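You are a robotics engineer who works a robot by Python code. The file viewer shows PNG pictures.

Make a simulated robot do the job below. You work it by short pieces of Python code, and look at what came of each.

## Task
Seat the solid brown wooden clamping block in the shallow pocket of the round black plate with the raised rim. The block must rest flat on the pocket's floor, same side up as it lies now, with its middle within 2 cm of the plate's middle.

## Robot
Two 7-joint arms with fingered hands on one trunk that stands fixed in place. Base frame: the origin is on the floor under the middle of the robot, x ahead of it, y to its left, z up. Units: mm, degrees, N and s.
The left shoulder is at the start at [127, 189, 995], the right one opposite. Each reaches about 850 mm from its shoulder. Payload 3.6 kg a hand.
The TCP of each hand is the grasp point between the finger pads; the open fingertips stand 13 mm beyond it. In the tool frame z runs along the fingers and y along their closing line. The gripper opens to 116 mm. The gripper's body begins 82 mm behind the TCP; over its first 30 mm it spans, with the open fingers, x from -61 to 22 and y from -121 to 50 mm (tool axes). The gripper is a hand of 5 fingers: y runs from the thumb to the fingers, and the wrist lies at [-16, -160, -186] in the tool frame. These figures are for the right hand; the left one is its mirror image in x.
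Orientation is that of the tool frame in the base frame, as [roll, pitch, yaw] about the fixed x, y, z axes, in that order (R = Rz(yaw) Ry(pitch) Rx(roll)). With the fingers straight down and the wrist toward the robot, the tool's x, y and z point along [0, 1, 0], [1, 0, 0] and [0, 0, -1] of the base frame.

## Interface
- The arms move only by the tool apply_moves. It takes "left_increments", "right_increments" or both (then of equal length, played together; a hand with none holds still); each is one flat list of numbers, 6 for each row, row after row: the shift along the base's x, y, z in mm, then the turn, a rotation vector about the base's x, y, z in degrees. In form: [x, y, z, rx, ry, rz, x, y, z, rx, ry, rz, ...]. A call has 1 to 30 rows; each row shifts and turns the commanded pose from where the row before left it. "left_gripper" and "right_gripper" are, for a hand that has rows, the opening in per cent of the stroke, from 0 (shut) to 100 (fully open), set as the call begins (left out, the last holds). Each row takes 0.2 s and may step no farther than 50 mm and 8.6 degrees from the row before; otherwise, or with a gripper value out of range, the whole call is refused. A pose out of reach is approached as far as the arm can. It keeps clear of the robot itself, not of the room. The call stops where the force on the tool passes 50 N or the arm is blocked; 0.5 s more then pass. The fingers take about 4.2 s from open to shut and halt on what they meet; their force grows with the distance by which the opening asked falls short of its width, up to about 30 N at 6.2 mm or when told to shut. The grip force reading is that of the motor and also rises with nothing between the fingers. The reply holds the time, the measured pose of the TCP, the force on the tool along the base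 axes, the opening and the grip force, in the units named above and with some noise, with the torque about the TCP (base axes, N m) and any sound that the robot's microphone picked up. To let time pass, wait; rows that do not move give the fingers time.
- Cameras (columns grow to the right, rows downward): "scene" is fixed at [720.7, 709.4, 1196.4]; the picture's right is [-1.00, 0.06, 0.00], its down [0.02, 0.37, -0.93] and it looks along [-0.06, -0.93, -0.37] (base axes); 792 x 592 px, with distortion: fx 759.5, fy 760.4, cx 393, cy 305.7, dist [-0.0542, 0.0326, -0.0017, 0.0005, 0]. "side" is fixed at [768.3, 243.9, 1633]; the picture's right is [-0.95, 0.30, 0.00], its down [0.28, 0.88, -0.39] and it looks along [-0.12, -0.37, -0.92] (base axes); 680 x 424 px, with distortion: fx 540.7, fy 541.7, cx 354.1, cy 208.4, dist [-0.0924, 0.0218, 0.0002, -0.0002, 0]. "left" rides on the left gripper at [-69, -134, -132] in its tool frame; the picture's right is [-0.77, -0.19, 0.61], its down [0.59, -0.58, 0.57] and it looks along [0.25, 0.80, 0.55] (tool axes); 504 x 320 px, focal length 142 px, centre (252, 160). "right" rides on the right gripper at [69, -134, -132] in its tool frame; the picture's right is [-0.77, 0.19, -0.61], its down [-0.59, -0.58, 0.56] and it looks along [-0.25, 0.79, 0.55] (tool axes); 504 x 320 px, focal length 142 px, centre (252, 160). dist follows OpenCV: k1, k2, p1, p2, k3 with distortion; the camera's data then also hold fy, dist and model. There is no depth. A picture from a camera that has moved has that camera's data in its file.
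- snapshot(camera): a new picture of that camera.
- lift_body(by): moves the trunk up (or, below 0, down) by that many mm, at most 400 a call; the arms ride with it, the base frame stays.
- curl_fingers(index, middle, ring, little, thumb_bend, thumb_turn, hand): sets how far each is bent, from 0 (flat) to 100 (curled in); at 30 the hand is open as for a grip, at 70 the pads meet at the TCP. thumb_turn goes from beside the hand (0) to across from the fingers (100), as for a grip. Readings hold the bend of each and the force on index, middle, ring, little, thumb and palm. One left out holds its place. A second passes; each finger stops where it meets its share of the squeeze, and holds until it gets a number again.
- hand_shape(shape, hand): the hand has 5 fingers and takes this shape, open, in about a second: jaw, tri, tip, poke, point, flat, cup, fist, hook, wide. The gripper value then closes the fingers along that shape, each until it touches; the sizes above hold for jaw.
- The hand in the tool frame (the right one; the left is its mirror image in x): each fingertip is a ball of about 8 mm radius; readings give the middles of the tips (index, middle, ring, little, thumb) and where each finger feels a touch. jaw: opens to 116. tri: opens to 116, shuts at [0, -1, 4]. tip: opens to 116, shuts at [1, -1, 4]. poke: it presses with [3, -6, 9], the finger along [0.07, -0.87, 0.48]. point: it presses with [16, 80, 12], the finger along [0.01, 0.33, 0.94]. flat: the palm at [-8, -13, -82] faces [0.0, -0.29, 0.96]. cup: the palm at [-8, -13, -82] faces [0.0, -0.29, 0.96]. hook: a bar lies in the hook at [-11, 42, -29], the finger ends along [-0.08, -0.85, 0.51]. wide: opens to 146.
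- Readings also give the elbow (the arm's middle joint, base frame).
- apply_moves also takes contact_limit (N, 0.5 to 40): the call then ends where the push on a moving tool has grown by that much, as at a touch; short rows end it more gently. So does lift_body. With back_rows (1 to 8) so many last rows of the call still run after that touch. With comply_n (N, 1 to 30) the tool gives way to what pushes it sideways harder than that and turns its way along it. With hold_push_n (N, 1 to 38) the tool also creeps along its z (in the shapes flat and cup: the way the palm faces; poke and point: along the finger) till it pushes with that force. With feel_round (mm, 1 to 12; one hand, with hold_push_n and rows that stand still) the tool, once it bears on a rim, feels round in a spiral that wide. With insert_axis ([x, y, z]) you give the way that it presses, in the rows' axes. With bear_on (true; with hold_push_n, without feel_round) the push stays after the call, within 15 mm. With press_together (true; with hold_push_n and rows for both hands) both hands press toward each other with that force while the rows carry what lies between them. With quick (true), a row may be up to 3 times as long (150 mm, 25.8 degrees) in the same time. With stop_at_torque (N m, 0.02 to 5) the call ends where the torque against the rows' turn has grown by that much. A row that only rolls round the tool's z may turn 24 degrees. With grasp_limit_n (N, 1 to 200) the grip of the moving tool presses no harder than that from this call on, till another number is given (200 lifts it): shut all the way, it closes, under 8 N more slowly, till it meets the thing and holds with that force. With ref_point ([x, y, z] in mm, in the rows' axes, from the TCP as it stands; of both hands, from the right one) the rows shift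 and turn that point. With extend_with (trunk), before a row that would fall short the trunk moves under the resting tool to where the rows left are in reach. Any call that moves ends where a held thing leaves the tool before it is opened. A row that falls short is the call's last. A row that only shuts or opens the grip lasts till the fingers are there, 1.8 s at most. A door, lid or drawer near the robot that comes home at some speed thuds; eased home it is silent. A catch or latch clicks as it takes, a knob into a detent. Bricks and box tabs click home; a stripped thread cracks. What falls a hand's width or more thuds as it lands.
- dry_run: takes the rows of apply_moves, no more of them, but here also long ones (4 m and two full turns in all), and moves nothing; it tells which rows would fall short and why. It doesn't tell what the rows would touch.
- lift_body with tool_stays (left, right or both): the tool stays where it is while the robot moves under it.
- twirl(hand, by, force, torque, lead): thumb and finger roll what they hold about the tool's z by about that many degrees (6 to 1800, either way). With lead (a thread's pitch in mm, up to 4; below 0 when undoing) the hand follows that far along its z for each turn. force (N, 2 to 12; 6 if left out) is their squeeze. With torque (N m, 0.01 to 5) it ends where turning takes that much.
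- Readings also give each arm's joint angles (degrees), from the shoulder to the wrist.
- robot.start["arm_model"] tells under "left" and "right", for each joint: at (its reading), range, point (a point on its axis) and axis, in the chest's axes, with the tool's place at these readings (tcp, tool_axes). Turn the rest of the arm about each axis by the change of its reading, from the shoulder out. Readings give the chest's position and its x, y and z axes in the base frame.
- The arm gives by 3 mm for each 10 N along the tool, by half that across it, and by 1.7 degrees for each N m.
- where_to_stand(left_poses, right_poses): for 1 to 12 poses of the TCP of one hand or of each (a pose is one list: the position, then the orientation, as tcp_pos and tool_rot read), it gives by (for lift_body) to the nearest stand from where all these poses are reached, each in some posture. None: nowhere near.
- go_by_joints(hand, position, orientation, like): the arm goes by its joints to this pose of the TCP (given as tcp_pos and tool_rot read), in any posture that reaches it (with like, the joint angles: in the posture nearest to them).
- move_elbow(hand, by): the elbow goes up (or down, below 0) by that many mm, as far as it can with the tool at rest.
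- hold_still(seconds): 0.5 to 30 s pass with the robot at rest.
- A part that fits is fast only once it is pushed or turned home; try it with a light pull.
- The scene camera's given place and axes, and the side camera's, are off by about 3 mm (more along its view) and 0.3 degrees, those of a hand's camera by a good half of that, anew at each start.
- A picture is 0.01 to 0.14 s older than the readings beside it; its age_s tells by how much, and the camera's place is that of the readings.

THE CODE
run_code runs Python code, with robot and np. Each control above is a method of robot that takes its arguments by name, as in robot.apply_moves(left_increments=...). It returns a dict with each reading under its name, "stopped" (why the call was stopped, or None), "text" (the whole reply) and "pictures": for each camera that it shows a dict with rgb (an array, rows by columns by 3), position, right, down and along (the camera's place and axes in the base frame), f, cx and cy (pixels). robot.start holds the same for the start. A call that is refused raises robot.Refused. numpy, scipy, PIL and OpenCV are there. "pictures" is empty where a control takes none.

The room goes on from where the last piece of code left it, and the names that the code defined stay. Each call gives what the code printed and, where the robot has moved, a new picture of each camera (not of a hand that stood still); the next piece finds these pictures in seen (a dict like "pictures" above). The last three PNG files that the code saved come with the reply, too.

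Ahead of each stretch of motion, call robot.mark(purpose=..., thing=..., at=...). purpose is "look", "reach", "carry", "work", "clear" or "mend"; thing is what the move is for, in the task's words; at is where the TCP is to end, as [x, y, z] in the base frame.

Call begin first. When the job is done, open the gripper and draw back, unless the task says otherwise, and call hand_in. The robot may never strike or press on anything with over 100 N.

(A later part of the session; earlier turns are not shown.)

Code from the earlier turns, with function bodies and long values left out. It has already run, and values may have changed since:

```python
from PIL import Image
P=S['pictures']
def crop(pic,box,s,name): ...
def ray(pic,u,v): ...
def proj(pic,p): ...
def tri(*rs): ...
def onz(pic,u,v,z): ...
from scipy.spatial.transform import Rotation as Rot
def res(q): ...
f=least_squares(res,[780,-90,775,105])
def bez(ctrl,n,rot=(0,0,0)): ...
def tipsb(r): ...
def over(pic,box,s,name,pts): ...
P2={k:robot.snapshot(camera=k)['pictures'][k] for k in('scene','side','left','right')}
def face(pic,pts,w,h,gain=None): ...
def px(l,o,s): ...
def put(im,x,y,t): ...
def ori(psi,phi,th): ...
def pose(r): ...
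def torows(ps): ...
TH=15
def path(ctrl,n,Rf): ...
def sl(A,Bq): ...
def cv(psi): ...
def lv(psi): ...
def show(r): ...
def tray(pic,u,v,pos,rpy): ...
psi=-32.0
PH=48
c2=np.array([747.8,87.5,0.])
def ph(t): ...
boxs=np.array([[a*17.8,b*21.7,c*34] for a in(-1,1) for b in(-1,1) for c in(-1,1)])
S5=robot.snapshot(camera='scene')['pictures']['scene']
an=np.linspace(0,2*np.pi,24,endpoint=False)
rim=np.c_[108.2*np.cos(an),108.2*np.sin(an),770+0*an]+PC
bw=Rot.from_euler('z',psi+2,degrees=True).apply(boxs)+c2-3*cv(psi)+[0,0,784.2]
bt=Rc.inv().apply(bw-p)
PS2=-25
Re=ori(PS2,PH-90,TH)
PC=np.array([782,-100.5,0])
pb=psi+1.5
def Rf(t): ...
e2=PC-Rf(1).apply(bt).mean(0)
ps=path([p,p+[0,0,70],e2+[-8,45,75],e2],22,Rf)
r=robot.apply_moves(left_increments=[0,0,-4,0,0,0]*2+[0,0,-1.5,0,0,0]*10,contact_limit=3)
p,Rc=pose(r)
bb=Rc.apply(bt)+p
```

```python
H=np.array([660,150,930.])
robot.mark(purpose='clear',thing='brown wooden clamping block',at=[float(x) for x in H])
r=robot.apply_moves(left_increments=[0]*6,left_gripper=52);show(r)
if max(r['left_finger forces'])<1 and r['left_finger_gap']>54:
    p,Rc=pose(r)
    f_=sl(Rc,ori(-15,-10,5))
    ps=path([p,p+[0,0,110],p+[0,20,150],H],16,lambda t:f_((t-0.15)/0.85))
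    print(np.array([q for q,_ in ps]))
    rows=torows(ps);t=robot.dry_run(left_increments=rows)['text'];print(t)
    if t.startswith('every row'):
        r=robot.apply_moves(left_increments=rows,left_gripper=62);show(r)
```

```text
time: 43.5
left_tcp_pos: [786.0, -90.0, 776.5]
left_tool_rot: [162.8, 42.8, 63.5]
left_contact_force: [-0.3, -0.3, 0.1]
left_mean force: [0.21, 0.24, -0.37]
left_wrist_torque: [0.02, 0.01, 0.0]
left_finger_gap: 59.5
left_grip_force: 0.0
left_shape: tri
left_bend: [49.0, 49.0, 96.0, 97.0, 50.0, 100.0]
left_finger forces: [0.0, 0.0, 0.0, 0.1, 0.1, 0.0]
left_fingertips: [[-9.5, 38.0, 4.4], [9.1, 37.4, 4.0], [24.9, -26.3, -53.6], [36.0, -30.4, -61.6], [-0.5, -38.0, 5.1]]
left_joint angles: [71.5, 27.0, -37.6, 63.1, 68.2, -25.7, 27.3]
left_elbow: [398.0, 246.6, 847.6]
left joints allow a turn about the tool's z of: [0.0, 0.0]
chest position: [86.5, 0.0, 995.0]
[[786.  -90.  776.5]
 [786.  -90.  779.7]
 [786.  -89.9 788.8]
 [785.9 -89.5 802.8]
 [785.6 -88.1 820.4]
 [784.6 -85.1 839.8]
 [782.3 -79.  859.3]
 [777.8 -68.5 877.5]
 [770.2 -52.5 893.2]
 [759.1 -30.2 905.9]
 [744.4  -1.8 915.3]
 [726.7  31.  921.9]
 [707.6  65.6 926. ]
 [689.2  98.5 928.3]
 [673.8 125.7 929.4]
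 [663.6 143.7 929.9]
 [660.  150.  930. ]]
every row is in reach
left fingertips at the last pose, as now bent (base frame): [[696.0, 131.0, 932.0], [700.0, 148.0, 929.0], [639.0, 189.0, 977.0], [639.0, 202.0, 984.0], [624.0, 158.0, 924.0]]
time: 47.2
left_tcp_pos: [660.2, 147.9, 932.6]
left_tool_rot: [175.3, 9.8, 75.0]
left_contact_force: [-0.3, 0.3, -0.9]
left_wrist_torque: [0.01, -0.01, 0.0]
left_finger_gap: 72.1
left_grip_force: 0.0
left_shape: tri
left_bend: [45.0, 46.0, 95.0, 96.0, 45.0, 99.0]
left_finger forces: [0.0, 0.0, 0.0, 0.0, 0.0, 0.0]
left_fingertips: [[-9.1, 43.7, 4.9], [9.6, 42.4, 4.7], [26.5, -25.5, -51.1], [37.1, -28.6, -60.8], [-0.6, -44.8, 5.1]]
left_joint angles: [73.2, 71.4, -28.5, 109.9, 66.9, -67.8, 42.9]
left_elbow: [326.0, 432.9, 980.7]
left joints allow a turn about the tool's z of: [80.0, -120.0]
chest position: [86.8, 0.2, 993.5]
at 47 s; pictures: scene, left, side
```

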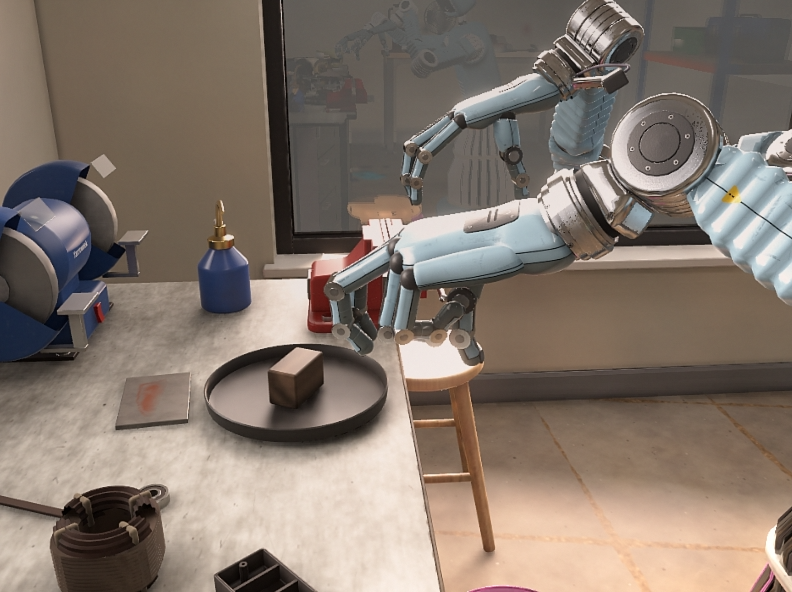

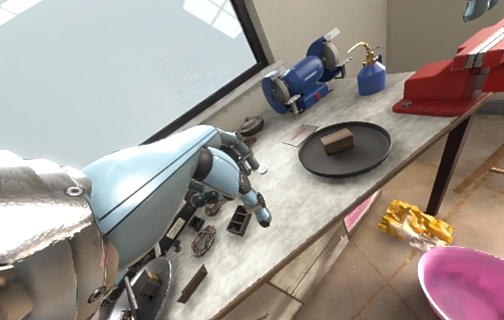

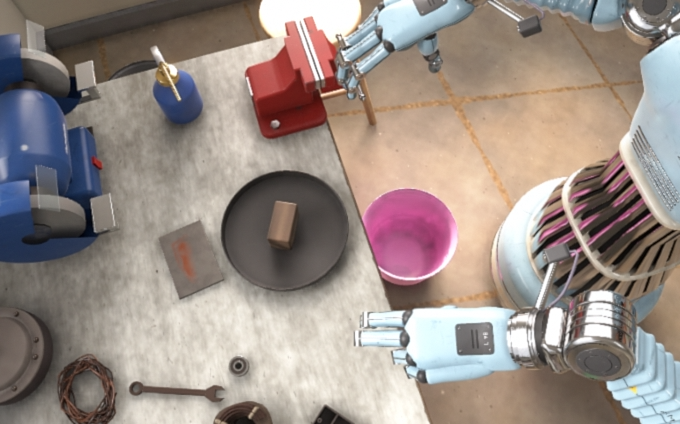

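```python
F={k:seen[k] for k in('scene','side')}
crop(F['scene'],(250,335,345,420),10,'a.png')
crop(F['side'],(245,185,325,265),10,'b.png')
Image.fromarray(np.vstack([P['right']['rgb'][:200,:300],robot.snapshot(camera='right')['pictures']['right']['rgb'][:200,:300]])).resize((900,1200),Image.BICUBIC).save('c.png')
```

```text
at 47 s; pictures: a.png, b.png, c.png
```

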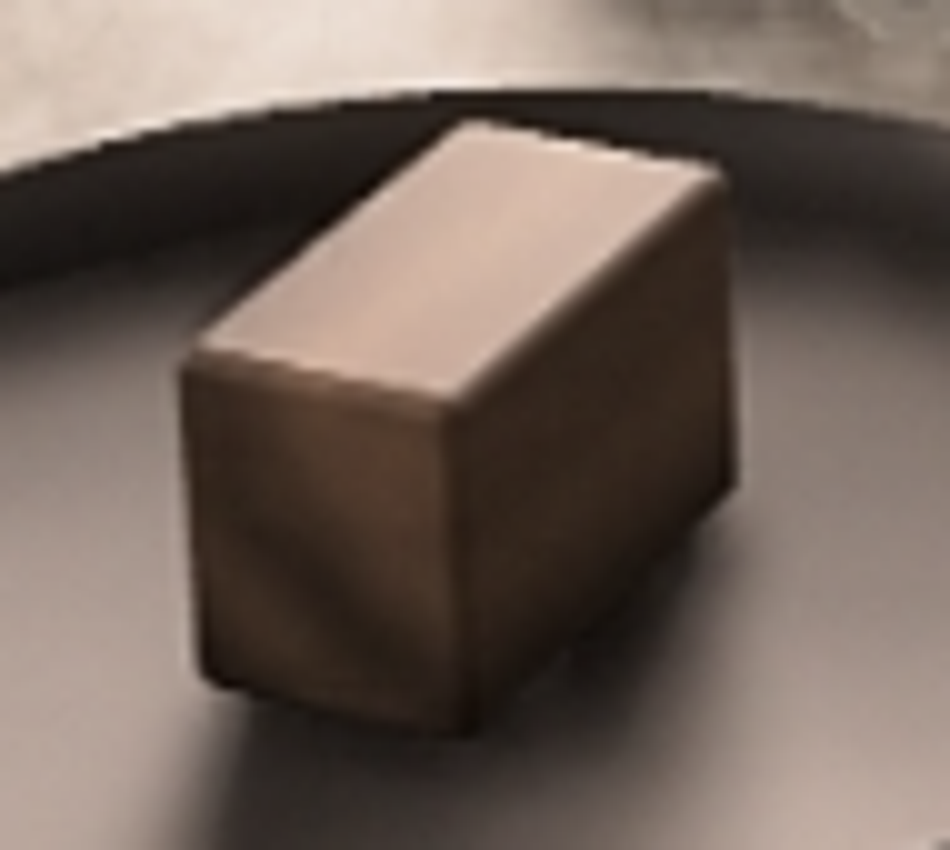

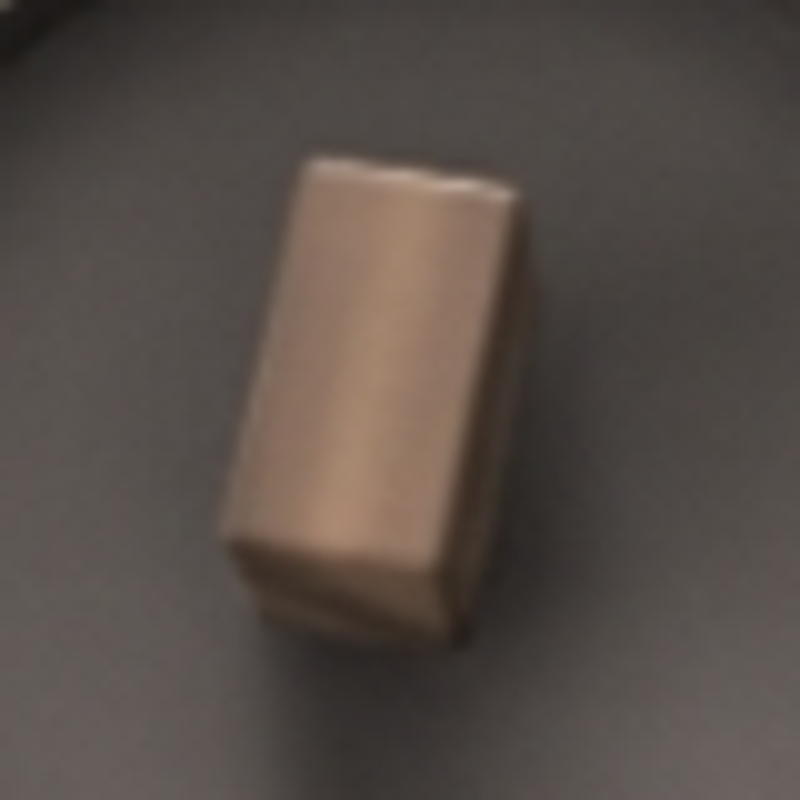

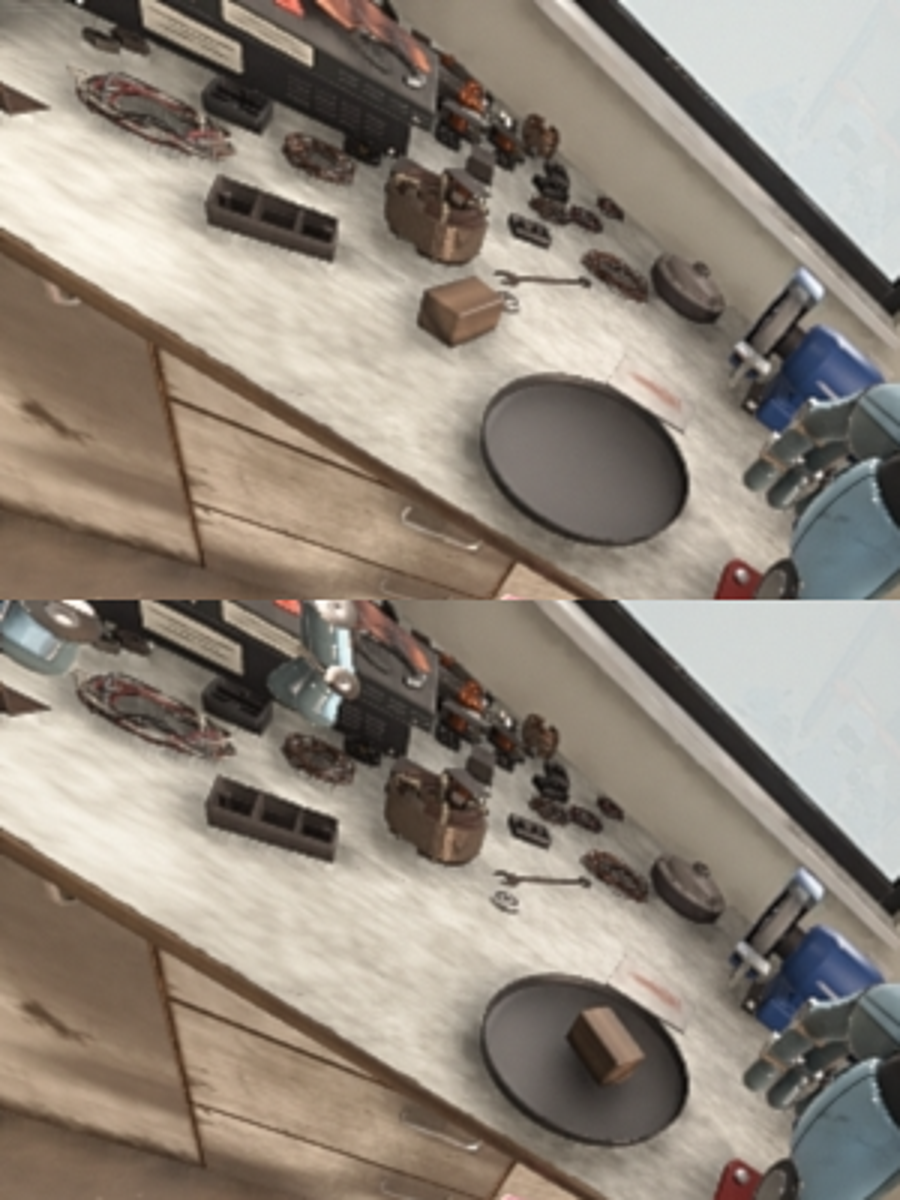

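```python
K=np.array([tri(ray(F['scene'],249.5+a[0]/10,334.5+a[1]/10),ray(F['side'],244.5+b[0]/10,184.5+b[1]/10))[0] for a,b in zip([(465,117),(727,168),(452,408),(185,352)],[(305,155),(525,185),(442,572),(220,538)])])
print(K,K.mean(0),np.linalg.norm(K.mean(0)[:2]-f.x[:2]))
```

```text
[[ 785.7 -142.1  801.2]
 [ 752.5 -125.7  801.2]
 [ 782.8  -63.5  801.4]
 [ 815.2  -80.3  801. ]] [ 784.1 -102.9  801.2] 1.1139869610491238
at 47 s; pictures: none, as the robot has not moved
```

Request:
hand_in()

```text
Handed in.
```

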